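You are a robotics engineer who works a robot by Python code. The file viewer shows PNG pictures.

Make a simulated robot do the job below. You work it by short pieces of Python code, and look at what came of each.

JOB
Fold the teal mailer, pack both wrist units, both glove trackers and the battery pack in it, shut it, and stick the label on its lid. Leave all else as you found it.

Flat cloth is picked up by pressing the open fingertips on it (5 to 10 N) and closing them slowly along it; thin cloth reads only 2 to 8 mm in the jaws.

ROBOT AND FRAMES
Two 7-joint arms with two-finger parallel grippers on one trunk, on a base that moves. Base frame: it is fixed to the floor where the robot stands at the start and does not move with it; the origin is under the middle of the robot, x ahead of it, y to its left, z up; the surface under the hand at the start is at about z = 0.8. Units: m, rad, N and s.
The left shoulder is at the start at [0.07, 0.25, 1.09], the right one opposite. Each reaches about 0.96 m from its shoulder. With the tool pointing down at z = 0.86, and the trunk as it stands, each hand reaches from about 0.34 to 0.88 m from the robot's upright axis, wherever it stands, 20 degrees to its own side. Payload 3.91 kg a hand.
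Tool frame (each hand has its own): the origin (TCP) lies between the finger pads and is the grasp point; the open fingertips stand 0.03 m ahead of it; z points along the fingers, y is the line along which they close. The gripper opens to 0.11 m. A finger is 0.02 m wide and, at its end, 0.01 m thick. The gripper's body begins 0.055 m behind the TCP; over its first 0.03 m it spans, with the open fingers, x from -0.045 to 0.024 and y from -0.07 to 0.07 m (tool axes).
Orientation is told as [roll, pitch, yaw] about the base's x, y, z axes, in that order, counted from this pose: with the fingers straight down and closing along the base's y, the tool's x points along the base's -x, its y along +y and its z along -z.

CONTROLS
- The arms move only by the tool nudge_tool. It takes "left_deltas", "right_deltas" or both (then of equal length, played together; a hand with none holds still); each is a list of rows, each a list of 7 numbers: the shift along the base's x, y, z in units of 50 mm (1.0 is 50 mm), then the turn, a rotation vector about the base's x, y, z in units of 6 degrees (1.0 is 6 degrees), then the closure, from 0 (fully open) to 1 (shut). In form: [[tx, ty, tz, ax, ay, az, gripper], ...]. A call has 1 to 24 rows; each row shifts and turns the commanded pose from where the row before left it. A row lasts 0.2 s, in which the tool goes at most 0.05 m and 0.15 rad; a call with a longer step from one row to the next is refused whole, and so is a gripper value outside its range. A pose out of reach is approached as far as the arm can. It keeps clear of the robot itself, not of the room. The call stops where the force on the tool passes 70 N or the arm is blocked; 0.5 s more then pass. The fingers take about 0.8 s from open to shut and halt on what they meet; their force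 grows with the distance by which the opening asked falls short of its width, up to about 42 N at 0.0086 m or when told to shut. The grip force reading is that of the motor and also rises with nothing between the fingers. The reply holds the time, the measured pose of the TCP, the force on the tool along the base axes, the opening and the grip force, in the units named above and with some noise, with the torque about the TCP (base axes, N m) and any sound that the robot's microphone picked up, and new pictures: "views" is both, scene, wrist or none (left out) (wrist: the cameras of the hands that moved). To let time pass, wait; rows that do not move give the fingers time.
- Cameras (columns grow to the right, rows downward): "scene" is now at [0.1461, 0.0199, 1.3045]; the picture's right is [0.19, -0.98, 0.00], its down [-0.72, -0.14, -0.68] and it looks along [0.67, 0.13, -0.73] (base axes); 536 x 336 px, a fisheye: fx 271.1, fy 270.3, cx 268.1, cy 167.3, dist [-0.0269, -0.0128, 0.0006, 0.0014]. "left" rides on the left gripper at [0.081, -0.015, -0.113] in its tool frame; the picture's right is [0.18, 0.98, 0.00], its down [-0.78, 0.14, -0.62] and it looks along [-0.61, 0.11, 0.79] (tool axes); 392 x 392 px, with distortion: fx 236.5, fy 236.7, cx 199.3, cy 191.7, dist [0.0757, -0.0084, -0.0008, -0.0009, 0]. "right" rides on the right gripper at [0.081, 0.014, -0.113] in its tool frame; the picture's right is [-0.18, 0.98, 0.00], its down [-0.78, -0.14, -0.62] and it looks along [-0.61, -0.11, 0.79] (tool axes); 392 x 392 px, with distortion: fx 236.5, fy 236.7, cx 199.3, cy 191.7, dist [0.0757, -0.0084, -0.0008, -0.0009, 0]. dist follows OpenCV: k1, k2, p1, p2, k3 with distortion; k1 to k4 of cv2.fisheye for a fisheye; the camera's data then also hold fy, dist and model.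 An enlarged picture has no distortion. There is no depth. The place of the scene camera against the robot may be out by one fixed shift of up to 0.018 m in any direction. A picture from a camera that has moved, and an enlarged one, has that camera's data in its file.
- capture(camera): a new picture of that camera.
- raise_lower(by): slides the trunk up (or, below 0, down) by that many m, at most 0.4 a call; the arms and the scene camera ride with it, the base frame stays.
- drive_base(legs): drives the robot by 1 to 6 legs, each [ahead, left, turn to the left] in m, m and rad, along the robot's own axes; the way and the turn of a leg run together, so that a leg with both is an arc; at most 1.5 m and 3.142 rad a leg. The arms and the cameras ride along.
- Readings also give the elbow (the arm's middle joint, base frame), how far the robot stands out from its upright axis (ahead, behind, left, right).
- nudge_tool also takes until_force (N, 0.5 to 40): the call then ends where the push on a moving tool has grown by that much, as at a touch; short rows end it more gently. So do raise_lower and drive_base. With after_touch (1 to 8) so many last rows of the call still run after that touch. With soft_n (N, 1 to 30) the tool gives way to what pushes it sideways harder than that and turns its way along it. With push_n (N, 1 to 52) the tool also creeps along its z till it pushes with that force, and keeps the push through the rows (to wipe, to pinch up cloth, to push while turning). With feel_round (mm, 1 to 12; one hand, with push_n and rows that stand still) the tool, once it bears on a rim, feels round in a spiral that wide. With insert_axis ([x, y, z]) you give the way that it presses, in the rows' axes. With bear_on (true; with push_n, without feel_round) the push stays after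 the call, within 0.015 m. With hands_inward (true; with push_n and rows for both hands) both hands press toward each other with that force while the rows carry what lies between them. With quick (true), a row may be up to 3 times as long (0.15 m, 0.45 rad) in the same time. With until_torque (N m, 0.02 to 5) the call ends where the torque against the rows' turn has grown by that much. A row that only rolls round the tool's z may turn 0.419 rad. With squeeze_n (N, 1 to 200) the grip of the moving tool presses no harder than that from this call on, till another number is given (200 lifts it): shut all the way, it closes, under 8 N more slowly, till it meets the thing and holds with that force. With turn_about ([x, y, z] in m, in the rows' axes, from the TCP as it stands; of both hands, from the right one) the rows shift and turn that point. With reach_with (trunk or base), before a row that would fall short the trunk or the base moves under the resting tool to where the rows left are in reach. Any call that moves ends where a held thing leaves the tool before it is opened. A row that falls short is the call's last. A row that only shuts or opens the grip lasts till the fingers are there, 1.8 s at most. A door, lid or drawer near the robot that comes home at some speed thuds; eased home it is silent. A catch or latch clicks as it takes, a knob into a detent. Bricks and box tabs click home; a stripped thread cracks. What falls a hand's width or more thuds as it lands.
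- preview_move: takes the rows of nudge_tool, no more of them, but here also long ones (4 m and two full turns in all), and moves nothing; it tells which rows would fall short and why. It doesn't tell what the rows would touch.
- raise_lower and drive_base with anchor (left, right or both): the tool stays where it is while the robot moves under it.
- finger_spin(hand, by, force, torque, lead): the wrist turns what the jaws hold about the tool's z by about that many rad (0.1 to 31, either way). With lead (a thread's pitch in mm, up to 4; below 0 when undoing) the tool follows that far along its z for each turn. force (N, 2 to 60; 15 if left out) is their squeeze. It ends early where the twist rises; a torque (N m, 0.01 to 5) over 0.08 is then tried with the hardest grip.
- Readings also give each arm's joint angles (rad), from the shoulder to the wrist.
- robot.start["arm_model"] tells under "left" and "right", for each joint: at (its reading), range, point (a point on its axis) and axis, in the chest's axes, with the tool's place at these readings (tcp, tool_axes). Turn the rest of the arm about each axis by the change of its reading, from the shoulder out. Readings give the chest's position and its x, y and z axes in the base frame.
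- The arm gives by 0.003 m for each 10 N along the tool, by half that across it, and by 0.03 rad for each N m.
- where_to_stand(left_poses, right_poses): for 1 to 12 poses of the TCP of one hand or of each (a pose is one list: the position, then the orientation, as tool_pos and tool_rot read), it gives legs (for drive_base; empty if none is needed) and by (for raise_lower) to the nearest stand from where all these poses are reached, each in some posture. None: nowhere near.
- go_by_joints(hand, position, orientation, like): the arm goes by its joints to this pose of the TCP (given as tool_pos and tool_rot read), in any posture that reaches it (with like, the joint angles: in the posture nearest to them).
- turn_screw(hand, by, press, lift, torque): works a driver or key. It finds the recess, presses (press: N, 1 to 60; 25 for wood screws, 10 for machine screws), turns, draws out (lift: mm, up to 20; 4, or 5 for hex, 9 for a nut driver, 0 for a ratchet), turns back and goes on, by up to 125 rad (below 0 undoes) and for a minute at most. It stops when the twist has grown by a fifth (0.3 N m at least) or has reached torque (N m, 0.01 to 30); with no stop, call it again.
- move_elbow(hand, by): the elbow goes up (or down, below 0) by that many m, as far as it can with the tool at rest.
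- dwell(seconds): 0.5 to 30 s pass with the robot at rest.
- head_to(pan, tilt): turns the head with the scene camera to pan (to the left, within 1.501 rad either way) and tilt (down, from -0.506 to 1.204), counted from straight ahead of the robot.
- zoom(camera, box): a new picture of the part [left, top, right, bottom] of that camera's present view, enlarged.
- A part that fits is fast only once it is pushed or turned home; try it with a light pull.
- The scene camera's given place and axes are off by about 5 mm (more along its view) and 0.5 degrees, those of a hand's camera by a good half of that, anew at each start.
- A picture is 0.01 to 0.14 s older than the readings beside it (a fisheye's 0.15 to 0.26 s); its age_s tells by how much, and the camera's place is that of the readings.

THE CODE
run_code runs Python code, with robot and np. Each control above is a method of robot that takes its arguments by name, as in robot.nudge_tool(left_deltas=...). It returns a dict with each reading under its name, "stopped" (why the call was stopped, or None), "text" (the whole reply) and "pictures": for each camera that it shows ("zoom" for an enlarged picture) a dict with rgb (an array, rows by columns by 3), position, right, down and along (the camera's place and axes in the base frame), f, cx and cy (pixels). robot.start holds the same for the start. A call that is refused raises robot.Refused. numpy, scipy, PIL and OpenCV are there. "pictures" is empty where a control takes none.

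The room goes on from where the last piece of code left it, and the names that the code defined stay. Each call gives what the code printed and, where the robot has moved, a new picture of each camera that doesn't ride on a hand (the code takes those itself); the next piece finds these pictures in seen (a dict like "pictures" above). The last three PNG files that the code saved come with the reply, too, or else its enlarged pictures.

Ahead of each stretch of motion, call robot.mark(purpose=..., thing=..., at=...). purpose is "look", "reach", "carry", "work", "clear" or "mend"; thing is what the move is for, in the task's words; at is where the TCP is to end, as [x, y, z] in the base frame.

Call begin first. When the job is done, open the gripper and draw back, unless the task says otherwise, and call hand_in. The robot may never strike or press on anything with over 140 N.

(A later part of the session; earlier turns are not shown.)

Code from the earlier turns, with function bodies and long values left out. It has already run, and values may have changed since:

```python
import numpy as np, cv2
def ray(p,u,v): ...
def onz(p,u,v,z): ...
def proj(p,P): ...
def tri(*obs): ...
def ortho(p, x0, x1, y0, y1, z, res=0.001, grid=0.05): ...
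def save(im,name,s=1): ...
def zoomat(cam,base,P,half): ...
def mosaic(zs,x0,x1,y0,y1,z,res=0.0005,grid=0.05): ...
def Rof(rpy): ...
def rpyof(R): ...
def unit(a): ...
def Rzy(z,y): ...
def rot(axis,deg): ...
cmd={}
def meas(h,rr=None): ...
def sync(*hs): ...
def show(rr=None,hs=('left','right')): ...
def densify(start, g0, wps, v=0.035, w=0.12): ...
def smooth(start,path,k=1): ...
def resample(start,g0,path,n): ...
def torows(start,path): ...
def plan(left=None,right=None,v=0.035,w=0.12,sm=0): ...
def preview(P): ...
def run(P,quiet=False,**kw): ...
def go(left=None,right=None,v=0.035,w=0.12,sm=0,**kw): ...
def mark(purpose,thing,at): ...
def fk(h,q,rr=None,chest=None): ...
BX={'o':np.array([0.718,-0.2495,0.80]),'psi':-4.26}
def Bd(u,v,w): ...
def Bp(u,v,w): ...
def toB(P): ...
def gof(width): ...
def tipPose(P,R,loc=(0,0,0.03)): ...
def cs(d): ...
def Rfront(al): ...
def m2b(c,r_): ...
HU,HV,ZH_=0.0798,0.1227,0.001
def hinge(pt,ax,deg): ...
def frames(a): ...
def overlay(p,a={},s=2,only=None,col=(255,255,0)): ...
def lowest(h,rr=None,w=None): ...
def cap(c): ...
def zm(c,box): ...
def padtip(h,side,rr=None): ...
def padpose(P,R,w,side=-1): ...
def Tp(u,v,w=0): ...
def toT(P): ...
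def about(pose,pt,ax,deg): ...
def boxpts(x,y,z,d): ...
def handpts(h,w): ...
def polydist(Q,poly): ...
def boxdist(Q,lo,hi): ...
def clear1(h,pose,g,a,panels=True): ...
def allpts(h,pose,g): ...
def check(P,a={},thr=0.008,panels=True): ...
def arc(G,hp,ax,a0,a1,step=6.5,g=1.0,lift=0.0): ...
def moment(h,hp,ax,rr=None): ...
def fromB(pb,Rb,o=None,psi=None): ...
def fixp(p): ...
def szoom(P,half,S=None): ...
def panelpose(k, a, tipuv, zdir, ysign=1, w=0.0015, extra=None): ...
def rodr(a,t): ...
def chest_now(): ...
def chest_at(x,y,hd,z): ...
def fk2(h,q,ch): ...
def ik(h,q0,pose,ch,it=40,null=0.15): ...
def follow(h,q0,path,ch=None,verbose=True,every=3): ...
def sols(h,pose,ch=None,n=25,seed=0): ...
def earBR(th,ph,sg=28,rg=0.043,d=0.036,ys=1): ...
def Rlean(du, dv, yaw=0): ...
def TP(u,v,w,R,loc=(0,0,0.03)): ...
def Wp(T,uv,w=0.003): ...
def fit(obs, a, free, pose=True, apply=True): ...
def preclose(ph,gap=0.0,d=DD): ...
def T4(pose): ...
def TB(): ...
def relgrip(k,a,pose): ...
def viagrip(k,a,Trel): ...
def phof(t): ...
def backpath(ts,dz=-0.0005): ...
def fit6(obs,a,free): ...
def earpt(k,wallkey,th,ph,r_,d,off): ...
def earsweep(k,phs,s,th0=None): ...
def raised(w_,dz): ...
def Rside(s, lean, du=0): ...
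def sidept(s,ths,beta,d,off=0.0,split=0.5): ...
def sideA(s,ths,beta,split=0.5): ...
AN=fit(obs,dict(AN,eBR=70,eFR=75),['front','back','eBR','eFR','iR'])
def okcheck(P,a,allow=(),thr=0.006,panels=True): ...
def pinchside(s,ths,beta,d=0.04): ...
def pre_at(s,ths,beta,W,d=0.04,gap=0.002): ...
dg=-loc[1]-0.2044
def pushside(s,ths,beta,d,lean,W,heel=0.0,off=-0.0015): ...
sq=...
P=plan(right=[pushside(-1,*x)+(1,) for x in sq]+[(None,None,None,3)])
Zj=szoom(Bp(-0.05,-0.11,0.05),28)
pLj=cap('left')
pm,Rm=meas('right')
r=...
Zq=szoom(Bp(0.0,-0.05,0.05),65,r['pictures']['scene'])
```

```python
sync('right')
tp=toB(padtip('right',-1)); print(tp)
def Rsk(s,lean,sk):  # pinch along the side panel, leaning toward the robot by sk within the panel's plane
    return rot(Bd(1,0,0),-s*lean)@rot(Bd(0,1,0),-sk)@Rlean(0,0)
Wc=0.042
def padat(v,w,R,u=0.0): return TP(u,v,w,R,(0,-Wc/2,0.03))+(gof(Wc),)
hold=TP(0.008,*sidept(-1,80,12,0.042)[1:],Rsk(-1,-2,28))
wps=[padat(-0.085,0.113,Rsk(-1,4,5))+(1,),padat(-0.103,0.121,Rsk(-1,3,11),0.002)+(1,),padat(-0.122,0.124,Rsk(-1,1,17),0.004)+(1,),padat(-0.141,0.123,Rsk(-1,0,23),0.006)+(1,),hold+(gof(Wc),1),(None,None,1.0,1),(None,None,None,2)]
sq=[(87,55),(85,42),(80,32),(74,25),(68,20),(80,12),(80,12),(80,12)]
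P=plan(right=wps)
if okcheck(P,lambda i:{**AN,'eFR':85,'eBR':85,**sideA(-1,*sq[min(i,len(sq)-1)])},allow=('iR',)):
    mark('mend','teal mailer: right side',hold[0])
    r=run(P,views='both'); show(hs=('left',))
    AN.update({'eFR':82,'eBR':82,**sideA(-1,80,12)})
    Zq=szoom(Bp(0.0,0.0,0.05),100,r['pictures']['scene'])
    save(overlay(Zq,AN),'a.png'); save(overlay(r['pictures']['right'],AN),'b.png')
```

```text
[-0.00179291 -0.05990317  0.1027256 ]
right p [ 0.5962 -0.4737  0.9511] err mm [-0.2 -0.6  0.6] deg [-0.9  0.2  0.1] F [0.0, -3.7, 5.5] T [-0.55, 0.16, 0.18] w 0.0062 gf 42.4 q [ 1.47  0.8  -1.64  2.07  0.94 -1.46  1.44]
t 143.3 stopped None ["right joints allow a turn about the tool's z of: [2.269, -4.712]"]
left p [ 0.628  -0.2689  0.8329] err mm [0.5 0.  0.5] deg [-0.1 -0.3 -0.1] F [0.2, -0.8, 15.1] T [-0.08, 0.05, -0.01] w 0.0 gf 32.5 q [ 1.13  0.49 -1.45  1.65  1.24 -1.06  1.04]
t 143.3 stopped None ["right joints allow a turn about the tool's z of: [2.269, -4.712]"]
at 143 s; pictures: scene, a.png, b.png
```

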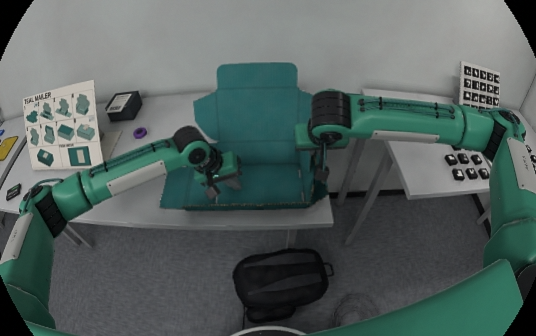

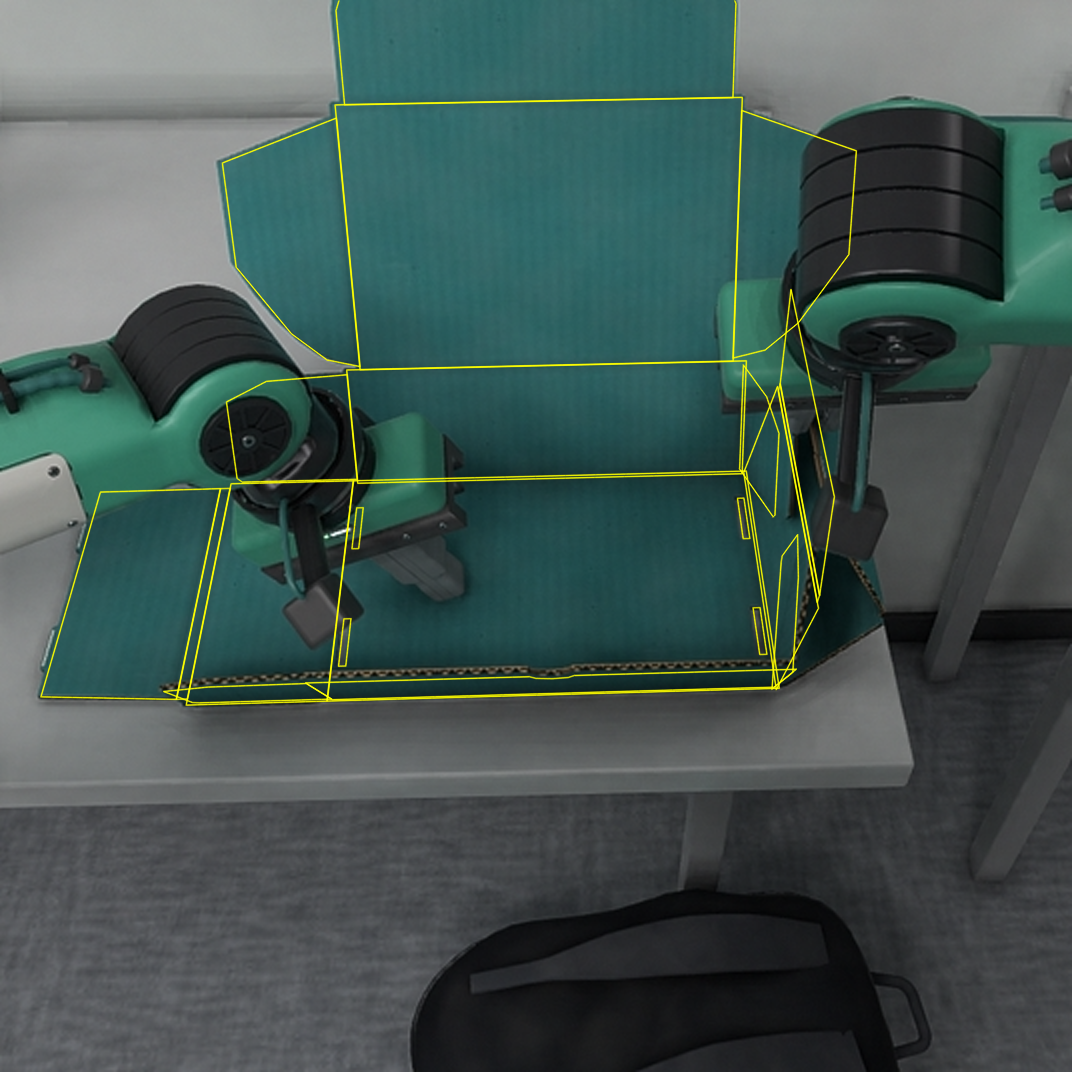

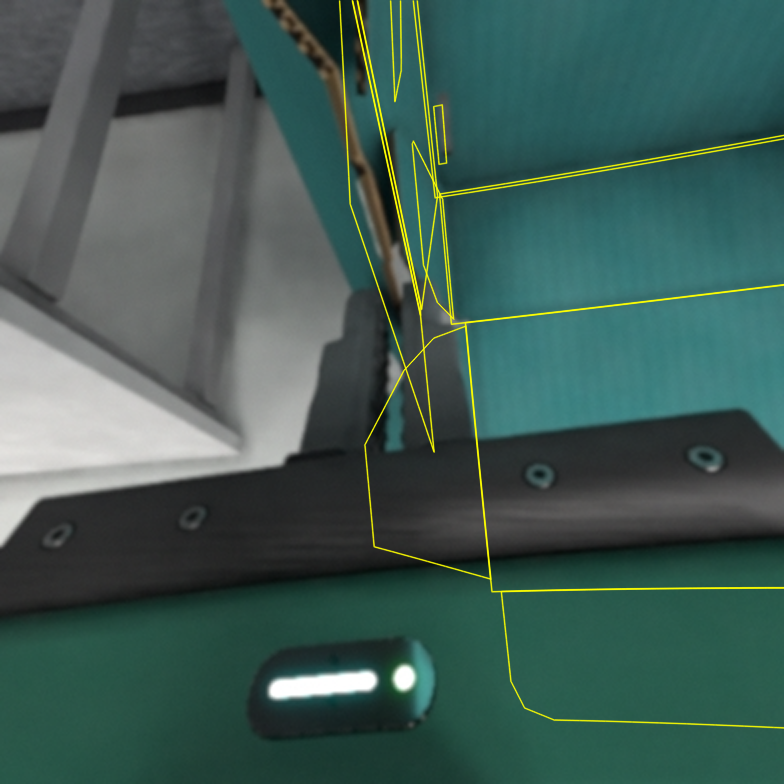

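```python
pR=r['pictures']['right']
a=fit([(Zq,'sR',(-.0798,-.1984,.0015),(884,624),2),(pR,'iR',(-.0735,-.277,.0015),(330,72),2),(Zq,'iR',(-.0735,-.277,.0015),(853,558),2),(Zq,'front',(-.153,.011),(528,667),2),(Zq,'lid',(.3075,.112),(332,102),2)],{**AN,**sideA(-1,50,64)},['sR','iR','front','back'],pose=False)
ths0=a['sR']; b0=a['tR']+a['iR']; print(ths0,b0,sidept(-1,ths0,b0,0.0726),toB(meas('right')[0]+0.03*meas('right')[1][:,2]))
AN.update(front=a['front'],back=a['back'])
```

```text
o [ 0.6252 -0.3422  0.8   ] psi -9.81 {'sR': 45.7, 'iR': 45.4, 'front': 67.8, 'back': 65.6} res [ 4.1  2.6 -3.1 -1.  -9.2 -8.9  0.4 -0.   1.3  1.2]
45.71242846659277 77.43117509663486 [ 0.         -0.13644759  0.12244925] [ 0.00787175 -0.13583693  0.12464486]
at 143 s; pictures: none, as the robot has not moved
```

```python
sync()
RhR=Rlean(-6,-2); hR=TP(0.0,-0.042,0.012,RhR)
pr,Rr=cmd['right']
a=dict(AN,eFR=78,eBR=78,**sideA(-1,25,35))
wps=[(pr+Bd(0,-0.012,0.004),None,gof(0.03),1),(pr+Bd(0,-0.012,0.022),None,None,1),TP(0,-0.08,0.125,Rlean(-12,-12))+(1.0,),TP(0,-0.055,0.07,Rlean(-8,-8))+(1.0,)]
pl,Rl=cmd['left']
P=plan(right=wps,sm=1)
if okcheck(P,a,allow=('iR',)):
    mark('reach','teal mailer: hold its base down',hR[0])
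    r=run(P)
    wl=[(pl+[0,0,0.025],None,None,1),TP(0.0,0.13,0.07,Rlean(-8,35))+(1.0,),TP(0.03,0.23,0.07,Rlean(0,48))+(1.0,)]
    P=plan(left=wl,right=[(None,None,None,2),hR+(1.0,4)],sm=1)
    if okcheck(P,a,allow=('base',)):
        r=run(P,quiet=True)
        r=go(right=[(cmd['right'][0]-[0,0,0.007],None,None,1)],quiet=True)
        r=go(right=[(None,None,None,6)],push_n=14,insert_axis=[0,0,-1],bear_on=True); show(hs=('left',))
    Zq=szoom(Bp(0.0,0.0,0.05),100)
    save(overlay(Zq,a),'a.png'); save(overlay(cap('left'),a),'b.png')
```

```text
right p [ 0.6109 -0.4     0.8978] err mm [-0.2 -0.2 -1.6] deg [ 1.   0.1 -0.7] F [0.3, -0.1, 1.0] T [0.01, 0.0, 0.01] w 0.0 gf 32.3 q [ 1.37  0.65 -1.58  1.82  1.29 -1.3   1.32]
t 145.5 stopped None ["right joints allow a turn about the tool's z of: [1.745, -4.363]"]
right p [ 0.6168 -0.3829  0.833 ] err mm [0. 0. 0.] deg [0. 0. 0.] F [-1.0, -0.4, 13.8] T [-0.08, 0.12, 0.01] w 0.0 gf 32.8 q [ 1.32  0.54 -1.66  1.69  1.23 -1.31  1.33]
t 150.2 stopped None ["right joints allow a turn about the tool's z of: [1.745, -4.363]"]
left p [ 0.6962 -0.0977  0.8832] err mm [-1.6  1.  -6.9] deg [0.1 0.1 0. ] F [-1.0, 0.3, 0.7] T [0.0, -0.01, -0.01] w 0.0 gf 32.6 q [ 1.03  0.72 -1.14  1.35  1.97 -1.23  0.26]
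t 150.2 stopped None ["right joints allow a turn about the tool's z of: [1.745, -4.363]"]
at 150 s; pictures: scene, a.png, b.png
```

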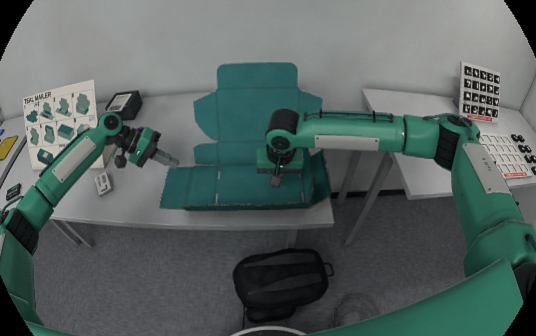

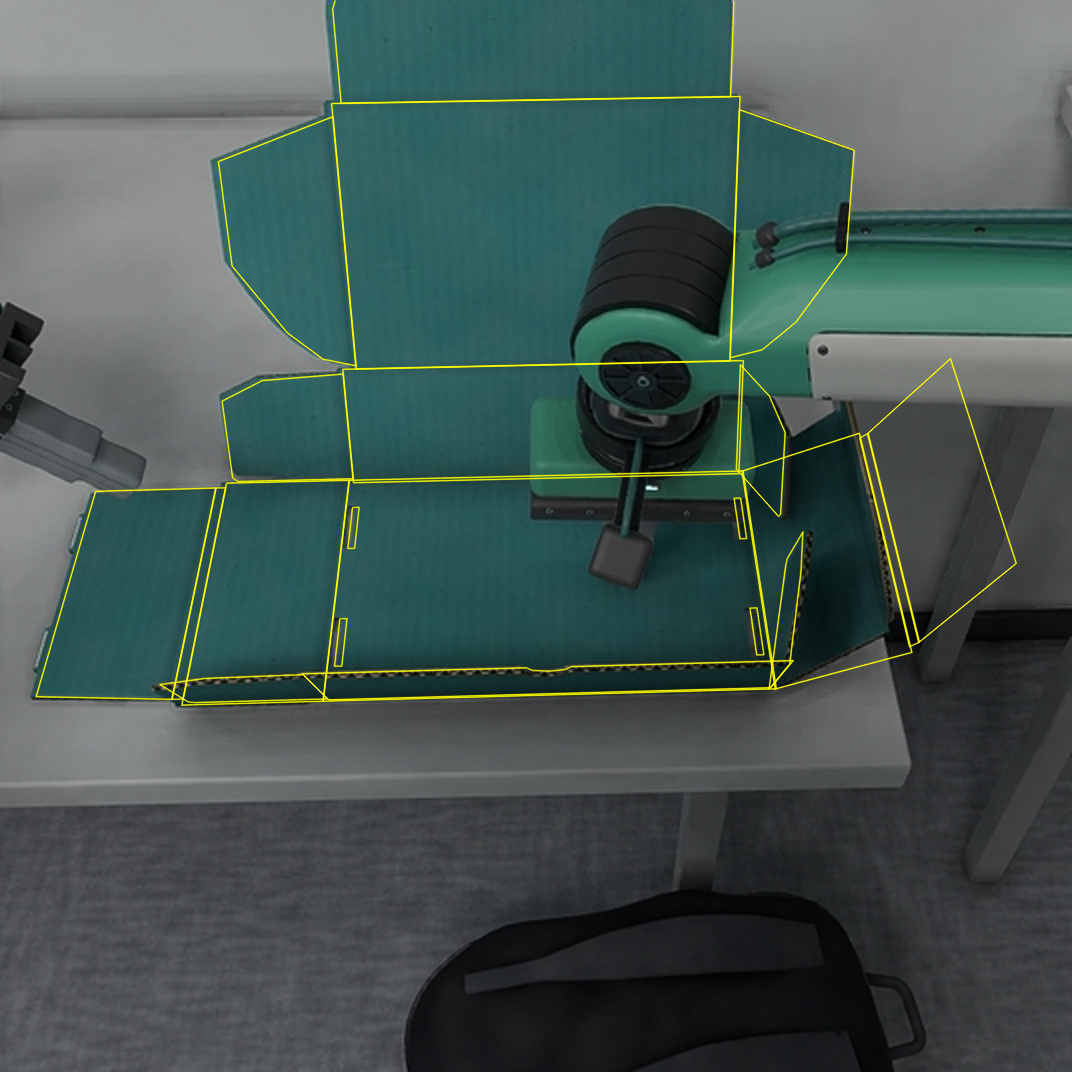

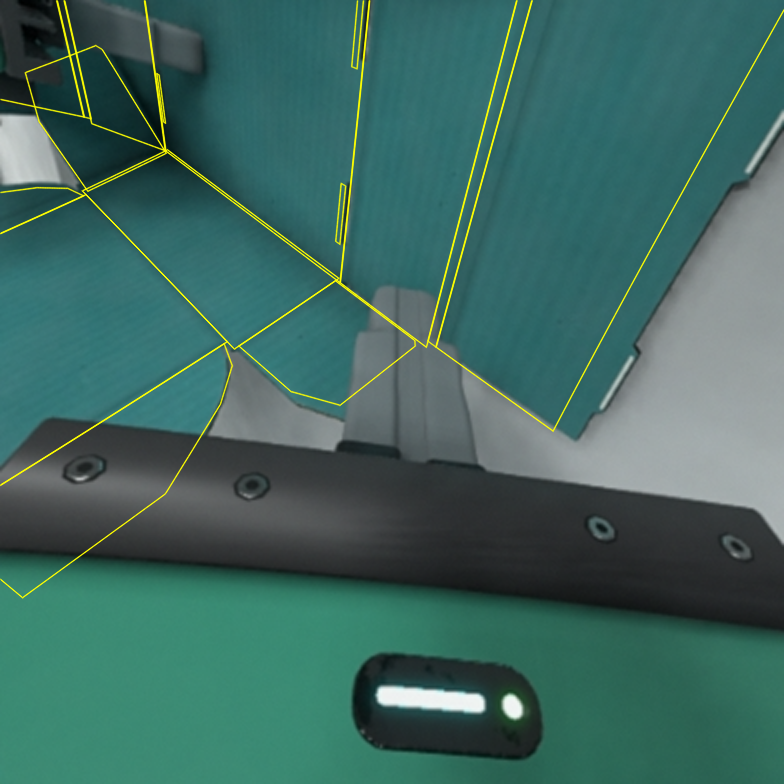

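```python
BX['o']=BX['o']+Bd(0,0.0015,0)
AN.update(eFR=75,eBR=75,eBL=-3,**sideA(-1,43,60))
sync('left')
phs=[-22,-9]+list(np.arange(4,149,12.0))
wB,aB=earsweep('eBL',phs,1)
wF,aF=earsweep('eFL',phs,1)
def leanL(w_,minlean):  # keep the left hand's top out of the right hand's way
    tip=toB(w_[0]+0.03*w_[1][:,2]); z=rot([0,0,1],-BX['psi'])@w_[1][:,2]
    du=np.degrees(np.arctan2(-z[0],-z[2])); dv=np.degrees(np.arctan2(-z[1],-z[2]))
    return TP(*tip,Rlean(du,max(dv,minlean)))+(1.0,)
wB=[leanL(w_,14) for w_ in wB]; wF=[leanL(w_,14) for w_ in wF]
w0=[TP(0.10,0.24,0.055,wB[0][1])+(1.0,),TP(0.132,0.21,0.04,wB[0][1])+(1.0,),wB[0]]
P0=plan(left=w0,sm=1); n0=len(P0['left'])
P={'left':P0['left']+densify(wB[0][:2],1.0,wB[1:]+[(None,None,None,2)])}
def af(i):
    j=i-n0+1
    return AN if j<1 else {**AN,**aB[min(int(j*(len(aB)-1)/(len(P['left'])-n0-2)),len(aB)-1)]}
if okcheck(P,af,allow=('eBL',),thr=0.004):
    mark('work','teal mailer: fold the left back ear in',wB[-1][0])
    r=run(P,views='both')
    a={**AN,**aB[-1]}
    save(overlay(r['pictures']['left'],a,only=['back','eBL','base']),'b.png')
    tr=[raised(wB[-2],0.004),raised(wB[-4],0.015),raised(wB[-6],0.04),TP(-0.03,0.168,0.088,wF[0][1])+(1.0,),TP(-0.11,0.17,0.086,wF[0][1])+(1.0,),TP(-0.135,0.168,0.055,wF[0][1])+(1.0,),wF[0]]
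    P=plan(left=tr,sm=1)
    if okcheck(P,{**AN,'eBL':75},allow=('eBL',),thr=0.004):
        mark('reach','teal mailer: left front ear',wF[0][0])
        r=run(P); AN['eBL']=75
        P=plan(left=wF[1:]+[(None,None,None,2)])
        if okcheck(P,lambda i:{**AN,**aF[min(i+1,len(aF)-1)]},allow=('eFL',),thr=0.004):
            mark('work','teal mailer: fold the left front ear in',wF[-1][0])
            r=run(P,views='both')
            save(overlay(r['pictures']['left'],{**AN,**aF[-1]},only=['front','eFL','eBL','base']),'c.png')
```

```text
BAD hands [(20, 9), (21, 9), (22, 9)]
at 150 s; pictures: none, as the robot has not moved
```

```python
wB=[leanL(w_,21) for w_ in wB]; wF=[leanL(w_,21) for w_ in wF]
P0=plan(left=w0,sm=1); n0=len(P0['left'])
P={'left':P0['left']+densify(wB[0][:2],1.0,wB[1:]+[(None,None,None,2)])}
if okcheck(P,af,allow=('eBL',),thr=0.004):
    mark('work','teal mailer: fold the left back ear in',wB[-1][0])
    r=run(P,views='both')
    a={**AN,**aB[-1]}
    save(overlay(r['pictures']['left'],a,only=['back','eBL','base']),'b.png')
    tr=[raised(wB[-2],0.004),raised(wB[-4],0.015),raised(wB[-6],0.04),TP(-0.03,0.168,0.088,wF[0][1])+(1.0,),TP(-0.11,0.17,0.086,wF[0][1])+(1.0,),TP(-0.135,0.168,0.055,wF[0][1])+(1.0,),wF[0]]
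    P=plan(left=tr,sm=1)
    if okcheck(P,{**AN,'eBL':75},allow=('eBL',),thr=0.003):
        mark('reach','teal mailer: left front ear',wF[0][0])
        r=run(P); AN['eBL']=75
        P=plan(left=wF[1:]+[(None,None,None,2)])
        if okcheck(P,lambda i:{**AN,**aF[min(i+1,len(aF)-1)]},allow=('eFL',),thr=0.003):
            mark('work','teal mailer: fold the left front ear in',wF[-1][0])
            r=run(P,views='both')
            save(overlay(r['pictures']['left'],{**AN,**aF[-1]},only=['front','eFL','eBL','base']),'c.png')
```

```text
left p [ 0.6863 -0.2615  0.8651] err mm [-0.6 -2.2 -1.6] deg [ 0.3  0.1 -0.2] F [0.2, 0.7, 1.1] T [0.02, 0.03, 0.02] w 0.0 gf 32.4 q [ 1.22  0.48 -1.47  1.58  1.16 -1.04  1.01]
t 154.9 stopped None ["left joints allow a turn about the tool's z of: [4.014, -2.793]"]
left p [ 0.5231 -0.1435  0.8466] err mm [-1.4  1.  -0.4] deg [ 0.3  0.1 -0.2] F [-0.9, 0.3, -0.2] T [0.03, -0.01, -0.01] w 0.0 gf 33.0 q [ 1.09  0.89 -1.52  2.15  0.94 -1.02  1.22]
t 157.9 stopped None ["left joints allow a turn about the tool's z of: [4.887, -2.967]"]
left p [ 0.5853 -0.2412  0.8667] err mm [ 0.1 -0.1 -0.4] deg [ 0.4  0.1 -0.1] F [0.2, 0.4, 1.0] T [0.01, 0.0, 0.03] w 0.0 gf 32.6 q [ 1.22  0.56 -1.5   1.78  1.37 -1.17  1.07]
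t 161.2 stopped None ["left joints allow a turn about the tool's z of: [4.014, -1.92]"]
at 161 s; pictures: scene, b.png, c.png
```

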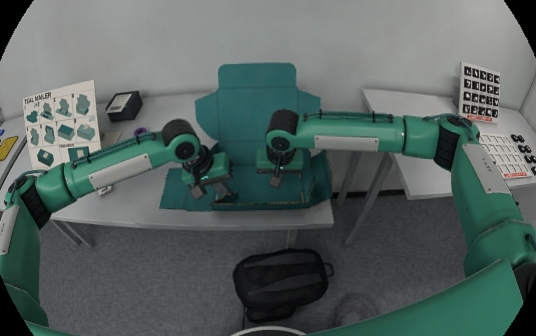

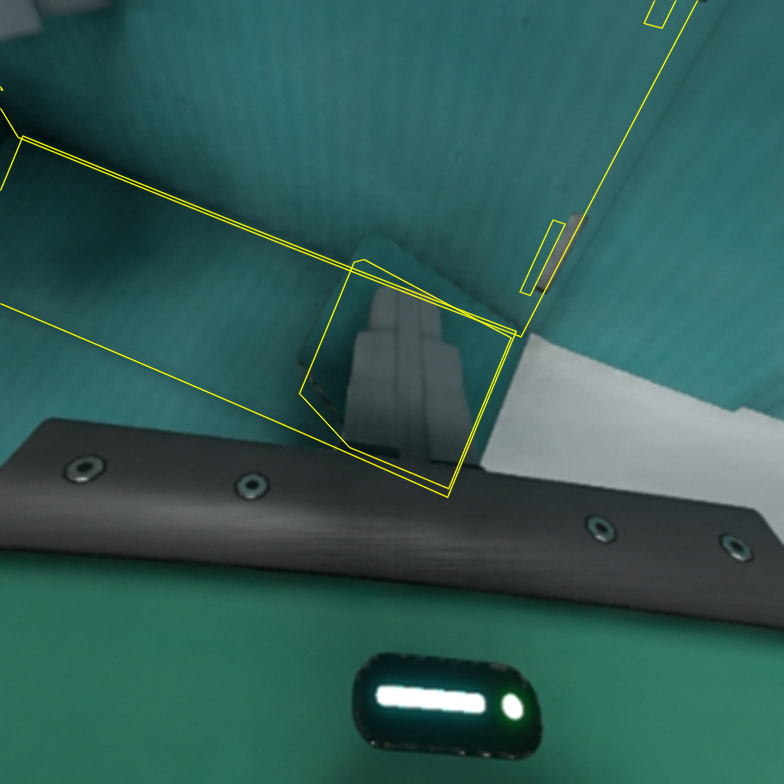

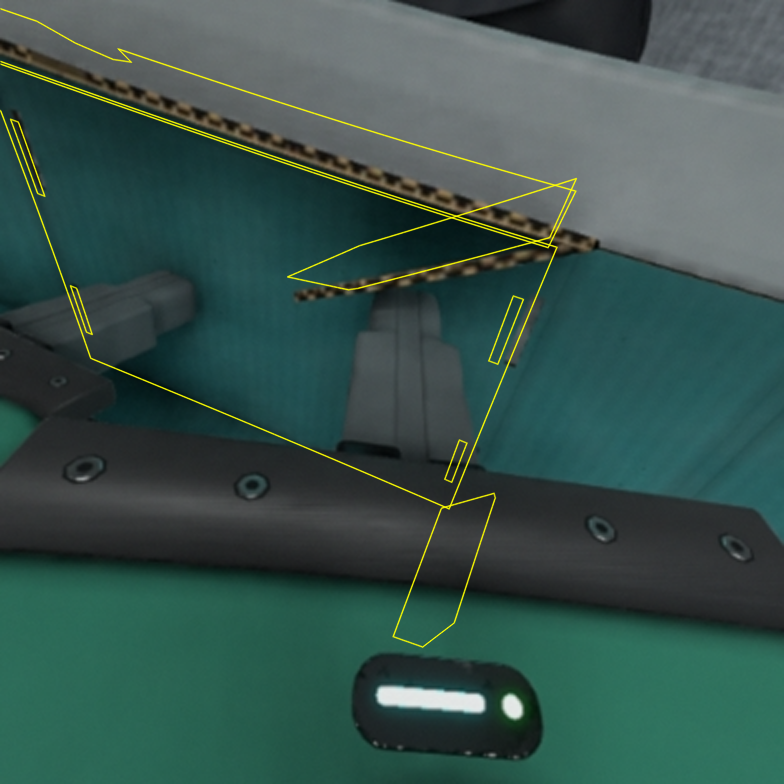

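```python
AN['eFL']=75
RE2=Rlean(0,8,-90)
above=TP(0,0.137,0.105,RE2)
tr=[raised(wF[-2],0.003),raised(wF[-4],0.012),raised(wF[-6],0.035),TP(-0.02,0.16,0.10,Rlean(-4,15,-35))+(1.0,),above+(gof(0.075),)]
P=plan(left=tr,sm=1)
if okcheck(P,AN,allow=('eFL',),thr=0.004):
    mark('reach','teal mailer: left ears',above[0]-[0,0,0.02])
    r=run(P,views='both')
    pL=r['pictures']['left']
    Zq=szoom(Bp(0.0,0.1,0.05),55,r['pictures']['scene'])
    im=overlay(pL,AN); p,R=meas('left'); w=r['left_gripper_width']
    for x in (-.01,.01):
        for s in (1,-1):
            uv=(proj(pL,p+R@np.array([x,s*w/2,0.03]))[0]+.5)*2-.5; cv2.circle(im,tuple(int(round(t)) for t in uv),2,(255,0,0),-1)
    save(np.hstack([im,overlay(Zq,AN,s=784/536)]),'a.png')
```

```text
left p [ 0.6506 -0.2022  0.934 ] err mm [ 1.1 -0.6 -0.7] deg [ 0.  -0.1  0. ] F [-0.3, 0.8, 0.6] T [0.01, 0.01, -0.01] w 0.0753 gf 0.1 q [ 1.41  0.5  -1.52  1.6   1.51 -1.43 -0.6 ]
t 165.3 stopped None ["left joints allow a turn about the tool's z of: [2.269, -3.665]"]
at 165 s; pictures: scene, a.png
```

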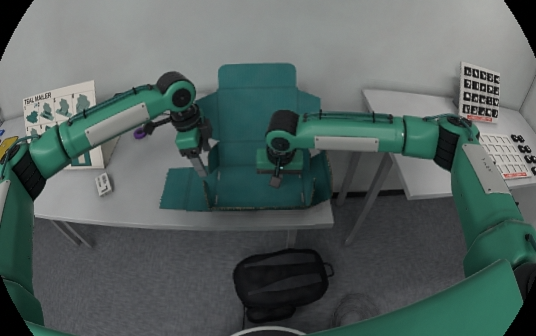

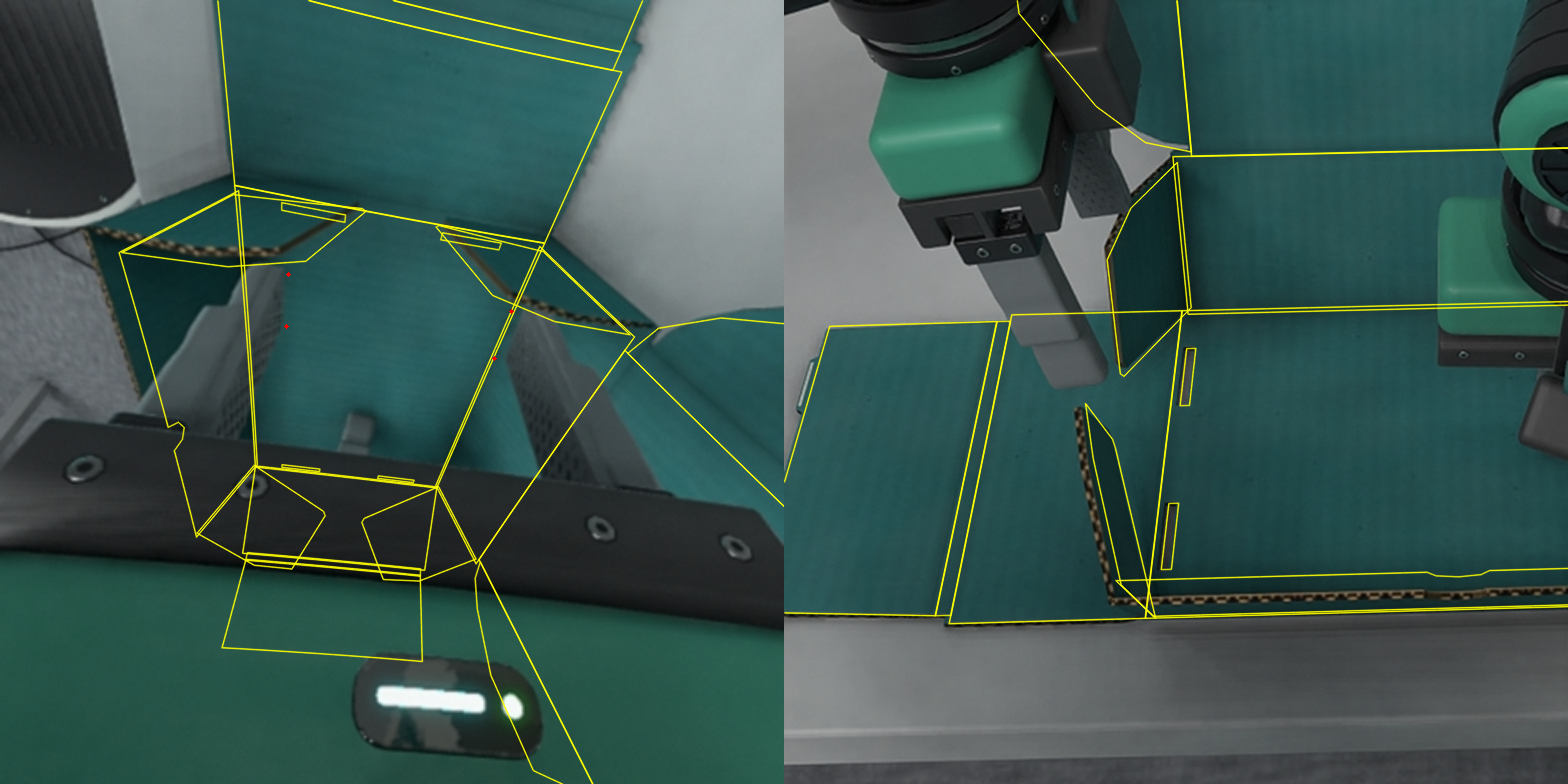

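```python
sc=784/536
AN=fit([(Zq,'eFL',(-.1355,.194,.0015),(1080-784,408),sc),(Zq,'front',(-.153,.12,.0015),(1110-784,602),sc),(Zq,'eBL',(.1355,.194,.0015),(1108-784,258),sc),(Zq,'back',(.154,.112),(1190-784,148),sc),(Zq,'base',(.0575,.1167),(1191-784,349),sc),(Zq,'base',(-.0255,.1167),(1173-784,504),sc),(Zq,'sL',(-.0798,.1984),(948-784,623),sc)],AN,['front','back','eFL','eBL'])
def heelpts(thf,thb):
    F=frames({**AN,'front':thf,'back':thb})
    return (F['eFL']@np.array([-(HU+0.0602),0.12+0.0645,0.0015,1]))[:3],(F['eBL']@np.array([(HU+0.0602),0.12+0.0645,0.0015,1]))[:3]
def earhold(s,dz=0.0):
    thf=AN['front']+(91-AN['front'])*s; thb=AN['back']+(91-AN['back'])*s
    a_,b_=heelpts(thf,thb); c=(a_+b_)/2; W=b_[0]-a_[0]-0.018
    R=Rlean(-np.degrees(np.arctan2(b_[2]-a_[2],b_[0]-a_[0]))-4*s*s,8,-90)
    return TP(c[0],c[1],c[2]+dz,R)+(gof(W),),{'front':thf,'back':thb},c,W
for s in (0,0.5,1): print(earhold(s)[1:])
sync('left')
ss=np.linspace(0,1,9)
wps=[earhold(0,0.008)[0]+(2,)]+[earhold(s,-0.002)[0]+(1,) for s in ss]+[(None,None,None,2)]
P=plan(left=wps)
if okcheck(P,lambda i:{**AN,**earhold(ss[min(max(i-2,0),8)])[1]},allow=('eFL','eBL'),thr=0.003):
    mark('work','teal mailer: hold both walls upright by the left ears',wps[-2][0])
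    r=run(P,views='both')
    a={**AN,'front':90,'back':90}
    Zq=szoom(Bp(0.0,0.0,0.05),90,r['pictures']['scene'])
    save(np.hstack([overlay(r['pictures']['left'],a),overlay(Zq,a,s=784/536)]),'a.png')
```

```text
o [ 0.6256 -0.3401  0.8   ] psi -10.02 {'front': 63.0, 'back': 65.0, 'eFL': 76.6, 'eBL': 76.9} res [ 0.3  1.4  1.3 -0.6  0.1 -1.1  0.7  4.5 -0.7 -1.2 -0.9 -1.3 -0.9 -0.9]
({'front': np.float64(63.00728221777445), 'back': np.float64(64.97884489033112)}, array([-0.00144721,  0.13477428,  0.08312125]), np.float64(0.08154666709655609))
({'front': np.float64(77.00364110888722), 'back': np.float64(77.98942244516556)}, array([-0.00066897,  0.13477428,  0.07386198]), np.float64(0.04507844290681505))
({'front': np.float64(91.0), 'back': np.float64(91.0)}, array([-4.75707912e-05,  1.34774283e-01,  6.05950859e-02]), np.float64(0.013948314002029536))
left p [ 0.6484 -0.2022  0.8969] err mm [0.7 0.7 8.7] deg [ 0.1 -0.4 -0.1] F [0.0, 3.9, 18.4] T [0.12, -0.05, 0.0] w 0.0119 gf 0.1 q [ 1.38  0.52 -1.57  1.63  1.41 -1.33 -0.58]
t 168.0 stopped None ["left joints allow a turn about the tool's z of: [2.443, -3.665]"]
at 168 s; pictures: scene, a.png
```

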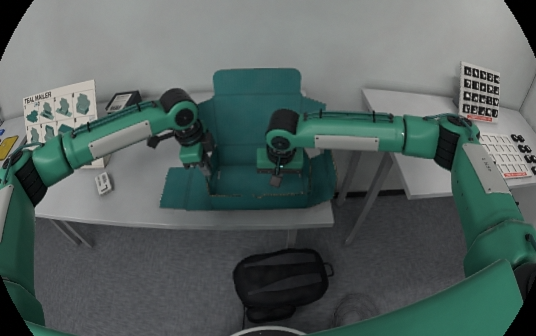

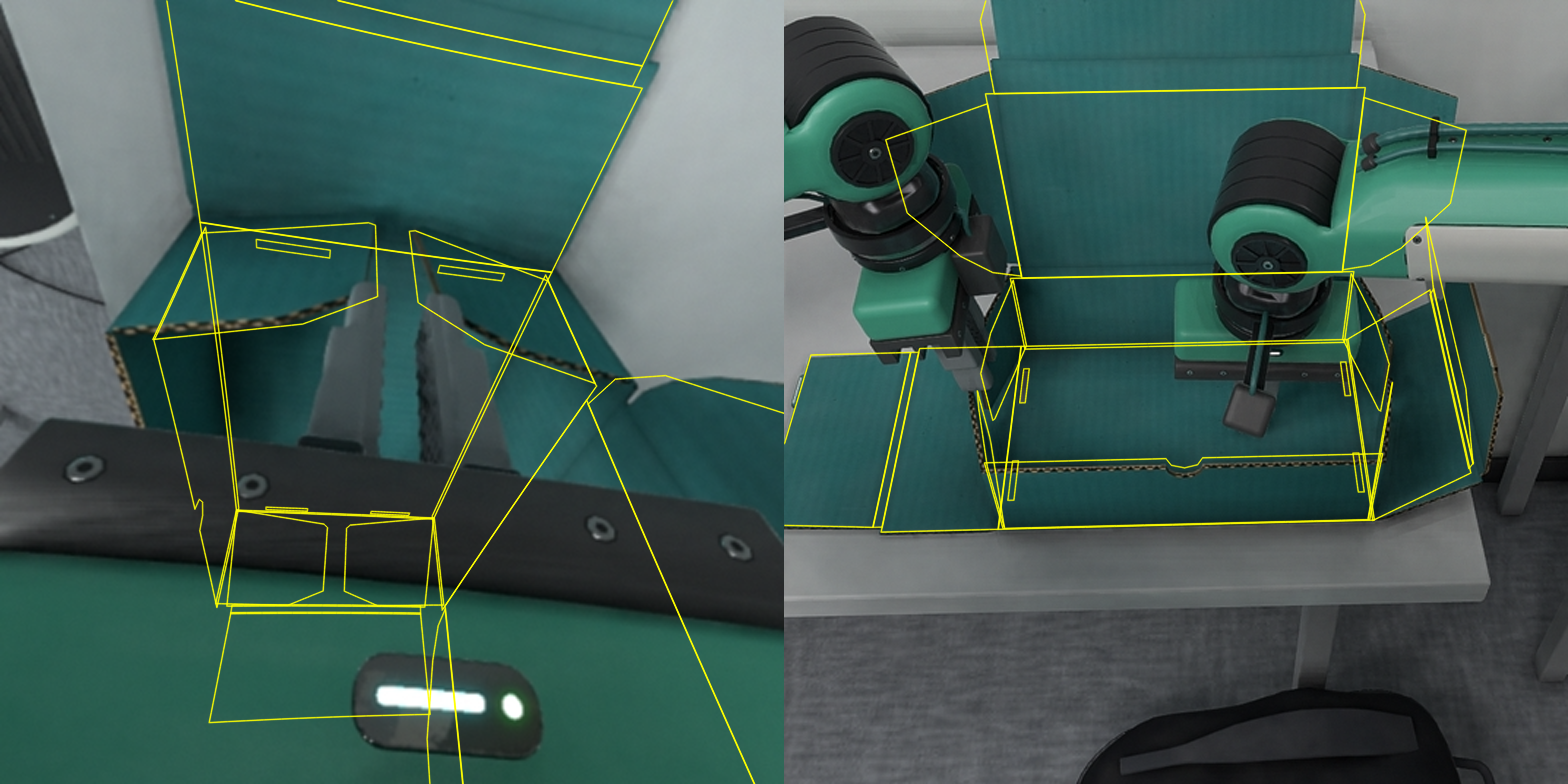

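```python
r=go(left=[(None,None,gof(0.003),1),(None,None,None,2)])
r=go(left=[(None,None,None,4)],push_n=12,insert_axis=[0,0,-1],bear_on=True,views='both')
Zq=szoom(Bp(0.0,0.0,0.05),90,r['pictures']['scene'])
save(Zq['rgb'],'a.png',2); save(zm('left',[110,80,300,230])['rgb'],'b.png',2)
```

```text
left p [ 0.6475 -0.2024  0.8944] err mm [-0.2  0.5  6.2] deg [ 0.1 -0.5 -0.2] F [-1.1, 2.2, 11.1] T [0.09, -0.02, 0.01] w 0.0026 gf 0.1 q [ 1.37  0.52 -1.57  1.63  1.4  -1.33 -0.57]
t 169.0 stopped None ["left joints allow a turn about the tool's z of: [2.443, -3.665]"]
left p [ 0.6474 -0.2025  0.8944] err mm [0. 0. 0.] deg [0. 0. 0.] F [-0.4, 3.5, 11.3] T [0.09, -0.05, -0.01] w 0.0023 gf 0.0 q [ 1.37  0.52 -1.57  1.63  1.4  -1.33 -0.57]
t 170.0 stopped None ["left joints allow a turn about the tool's z of: [2.443, -3.665]"]
at 170 s; pictures: scene, a.png, b.png
```

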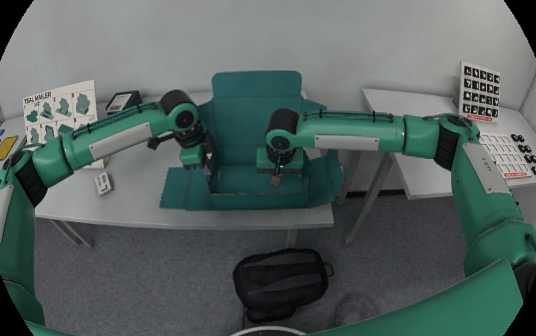

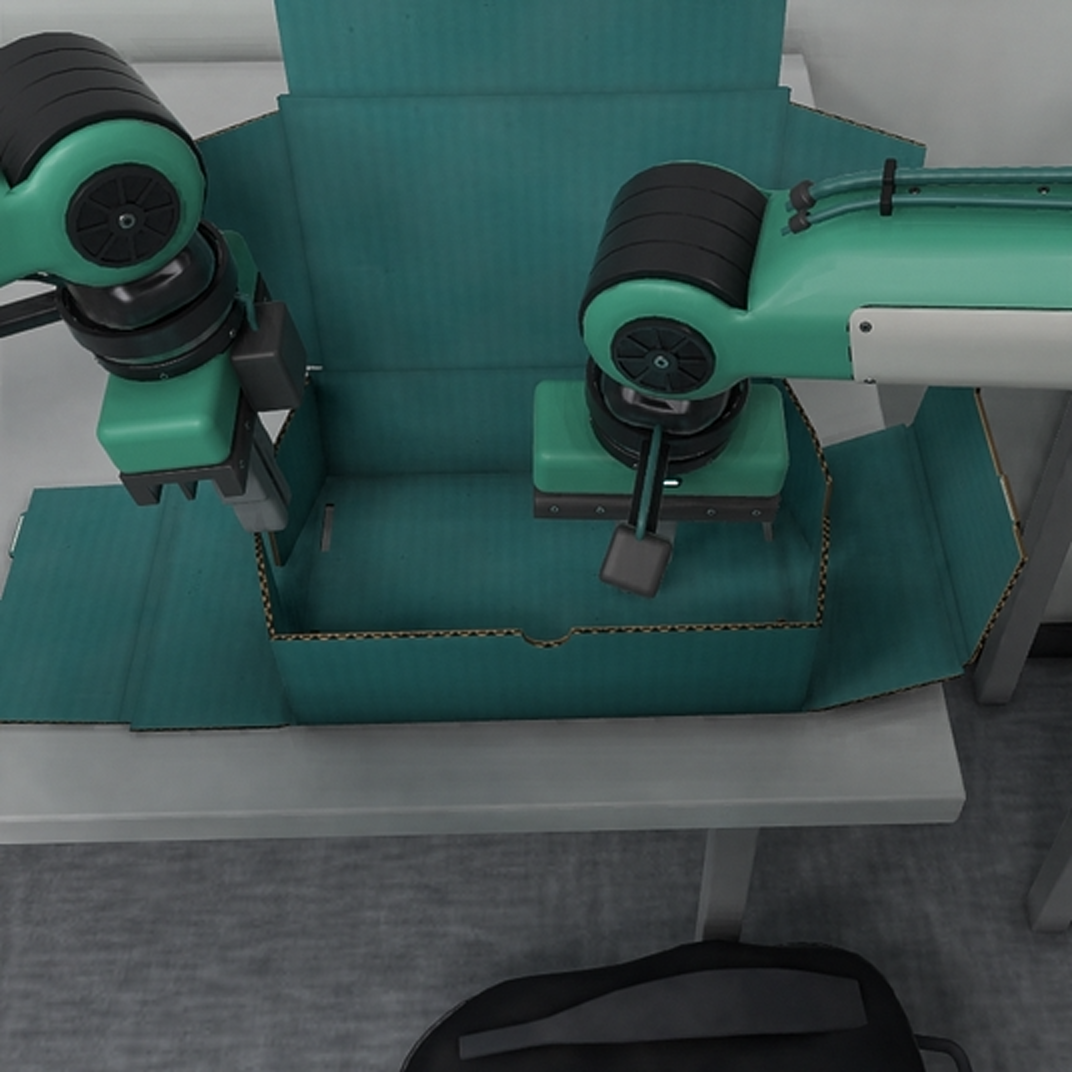

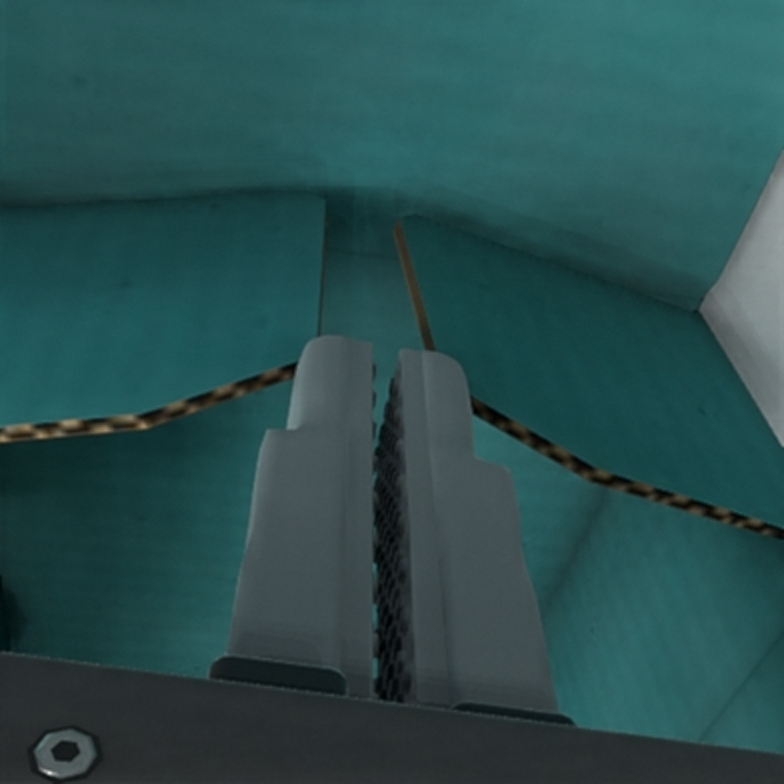

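```python
sync()
pl,Rl=cmd['left']; pr,Rr=cmd['right']
mark('work','teal mailer: hold both walls by the left ears',pl+[0,0,0.01])
r=go(left=[(pl+[0,0,0.004],None,gof(0.012),1),(pl+[0,0,0.008],None,gof(0.021),1),(pl+[0,0,0.011],None,gof(0.030),1),(None,None,None,3)],push_n=12,insert_axis=[0,0,-1],bear_on=True)
AN.update(front=77,back=77,**sideA(-1,40,60))
W2=0.056
def two(s,vo,wo,lean,W=W2,du=0):  # outer pad's tip edge at (|v|=vo, w=wo)
    R=Rside(s,lean,du); return TP(0,s*vo,wo,R,(0,s*W/2,0.03))+(gof(W),)
wps=[(pr+[0,0,0.06],None,None),TP(-0.005,-0.10,0.145,Rlean(-6,-20))+(1.0,),two(-1,0.205,0.135,45),two(-1,0.235,0.07,58),two(-1,0.228,0.052,60)]
P=plan(right=wps,sm=1)
if okcheck(P,AN,allow=('base',),thr=0.005):
    mark('reach','teal mailer: right side',wps[-1][0])
    r=run(P,views='both'); show(hs=('left',))
    Zq=szoom(Bp(0.0,-0.05,0.05),85,r['pictures']['scene'])
    save(overlay(Zq,AN),'a.png'); save(overlay(r['pictures']['right'],AN),'b.png')
```

```text
left p [ 0.6489 -0.2023  0.9055] err mm [0. 0. 0.] deg [0. 0. 0.] F [1.5, 3.3, 11.5] T [0.1, -0.05, -0.03] w 0.0285 gf 0.1 q [ 1.39  0.52 -1.56  1.64  1.41 -1.35 -0.57]
t 171.4 stopped None ["left joints allow a turn about the tool's z of: [2.443, -3.665]"]
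right p [ 0.581  -0.5795  0.8855] err mm [-2.8 -3.1 -5.7] deg [-0.2  0.2  0.2] F [-0.7, 0.0, 0.6] T [0.01, 0.0, 0.01] w 0.056 gf 0.1 q [ 0.87  1.14 -1.18  1.63  2.36 -0.95  0.09]
t 175.0 stopped None ["right joints allow a turn about the tool's z of: [3.142, -3.316]"]
left p [ 0.6492 -0.2045  0.9043] err mm [ 0.3 -2.2 -1.2] deg [0. 0. 0.] F [1.7, 2.7, 12.8] T [0.09, -0.08, -0.03] w 0.0287 gf 0.0 q [ 1.39  0.52 -1.56  1.64  1.41 -1.35 -0.57]
t 175.0 stopped None ["right joints allow a turn about the tool's z of: [3.142, -3.316]"]
at 175 s; pictures: scene, a.png, b.png
```

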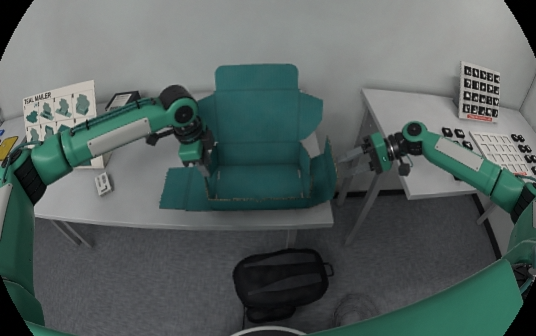

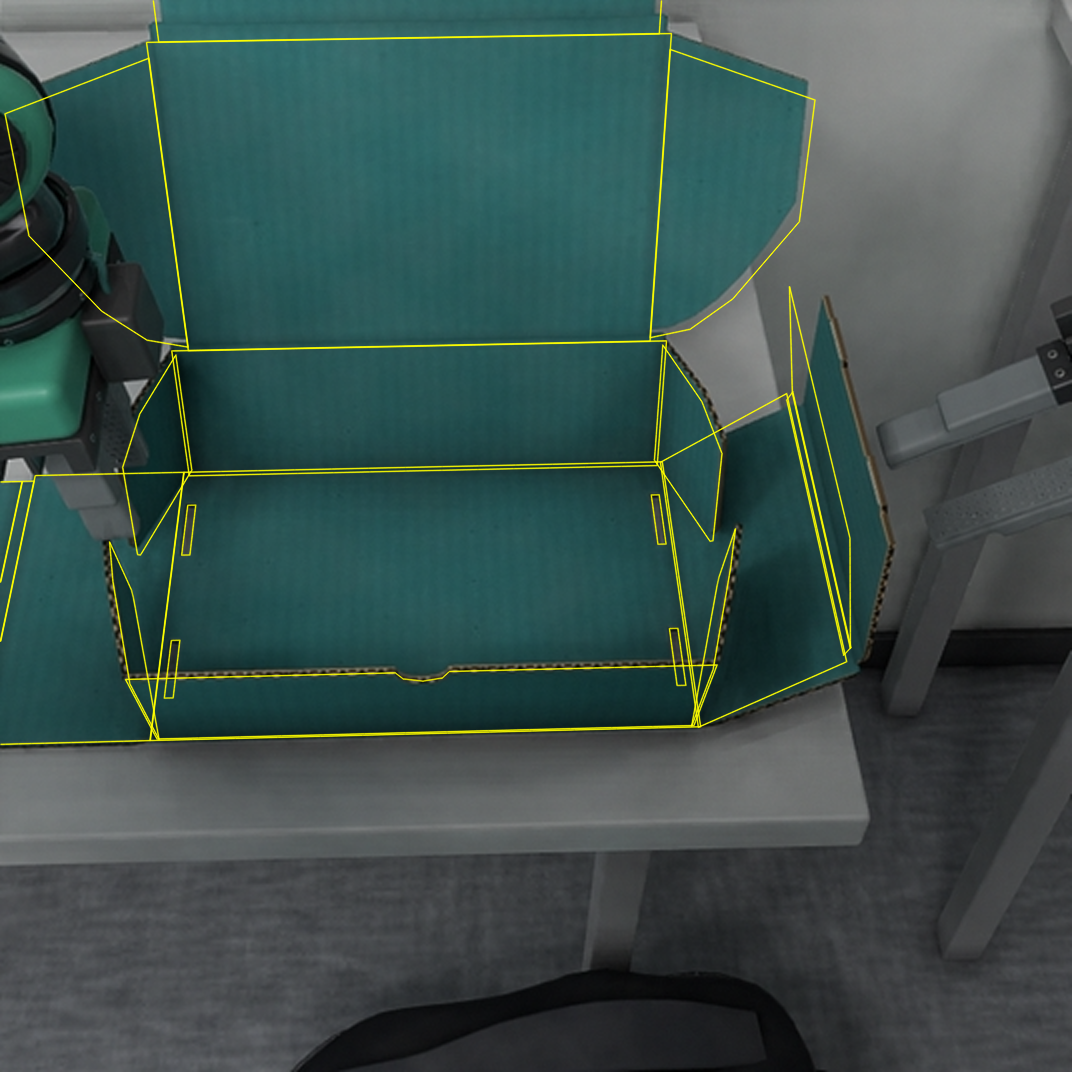

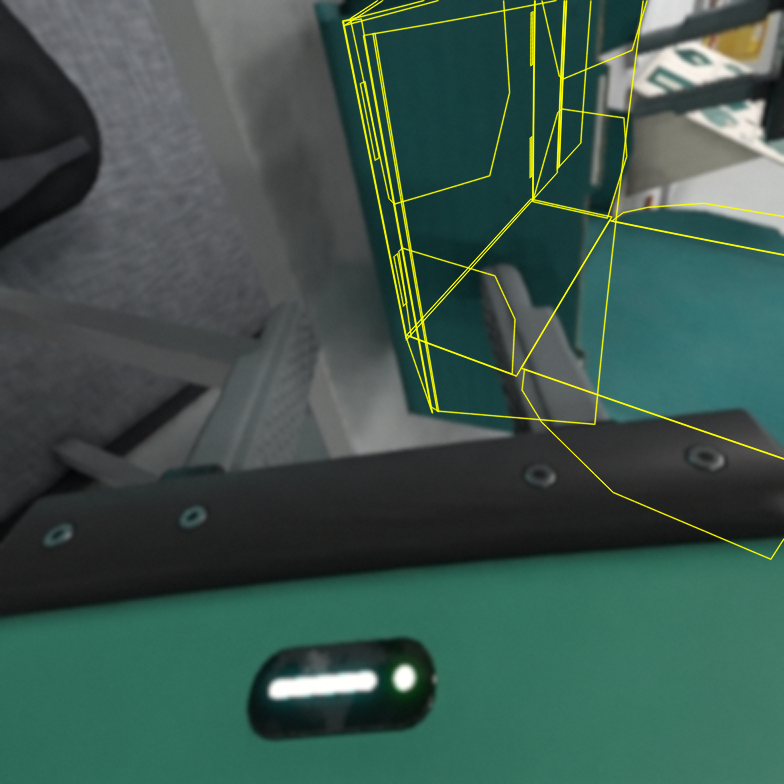

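```python
sync('right')
wps=[two(-1,0.212,0.044,60),two(-1,0.196,0.044,60),two(-1,0.18,0.046,59),two(-1,0.165,0.049,57),two(-1,0.151,0.052,54),two(-1,0.139,0.054,50),two(-1,0.130,0.056,46),two(-1,0.1255,0.057,43),(None,None,None,3)]
P=plan(right=wps)
AN.update(front=76,back=75)
if okcheck(P,{**AN,**sideA(-1,90,70),'eFR':90,'eBR':90},allow=('iR','sR','tR'),thr=0.005):
    mark('work','teal mailer: fold the right side',wps[-2][0])
    r=run(P,views='both'); show(hs=('left',))
    AN.update(eFR=90,eBR=90,**sideA(-1,90,66))
    Zq=szoom(Bp(0.0,-0.05,0.05),85,r['pictures']['scene'])
    save(overlay(Zq,AN),'a.png'); save(overlay(r['pictures']['right'],AN),'b.png'); save(szoom(Bp(-0.05,-0.11,0.05),28)['rgb'],'c.png',2)
```

```text
right p [ 0.6061 -0.4626  0.8977] err mm [ 2.3  1.1 -0.3] deg [ 0.   0.3 -0.2] F [0.1, -1.2, 0.2] T [0.0, -0.02, -0.01] w 0.0559 gf 0.7 q [ 1.18  0.95 -1.43  1.77  1.86 -0.87  0.7 ]
t 177.3 stopped None ["right joints allow a turn about the tool's z of: [2.967, -3.665]"]
left p [ 0.6492 -0.2045  0.9043] err mm [ 0.3 -2.2 -1.2] deg [-0.  -0.  -0.1] F [1.9, 2.4, 12.9] T [0.05, -0.05, -0.02] w 0.0287 gf 0.1 q [ 1.39  0.52 -1.56  1.64  1.41 -1.35 -0.57]
t 177.3 stopped None ["right joints allow a turn about the tool's z of: [2.967, -3.665]"]
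at 177 s; pictures: scene, a.png, b.png, c.png
```

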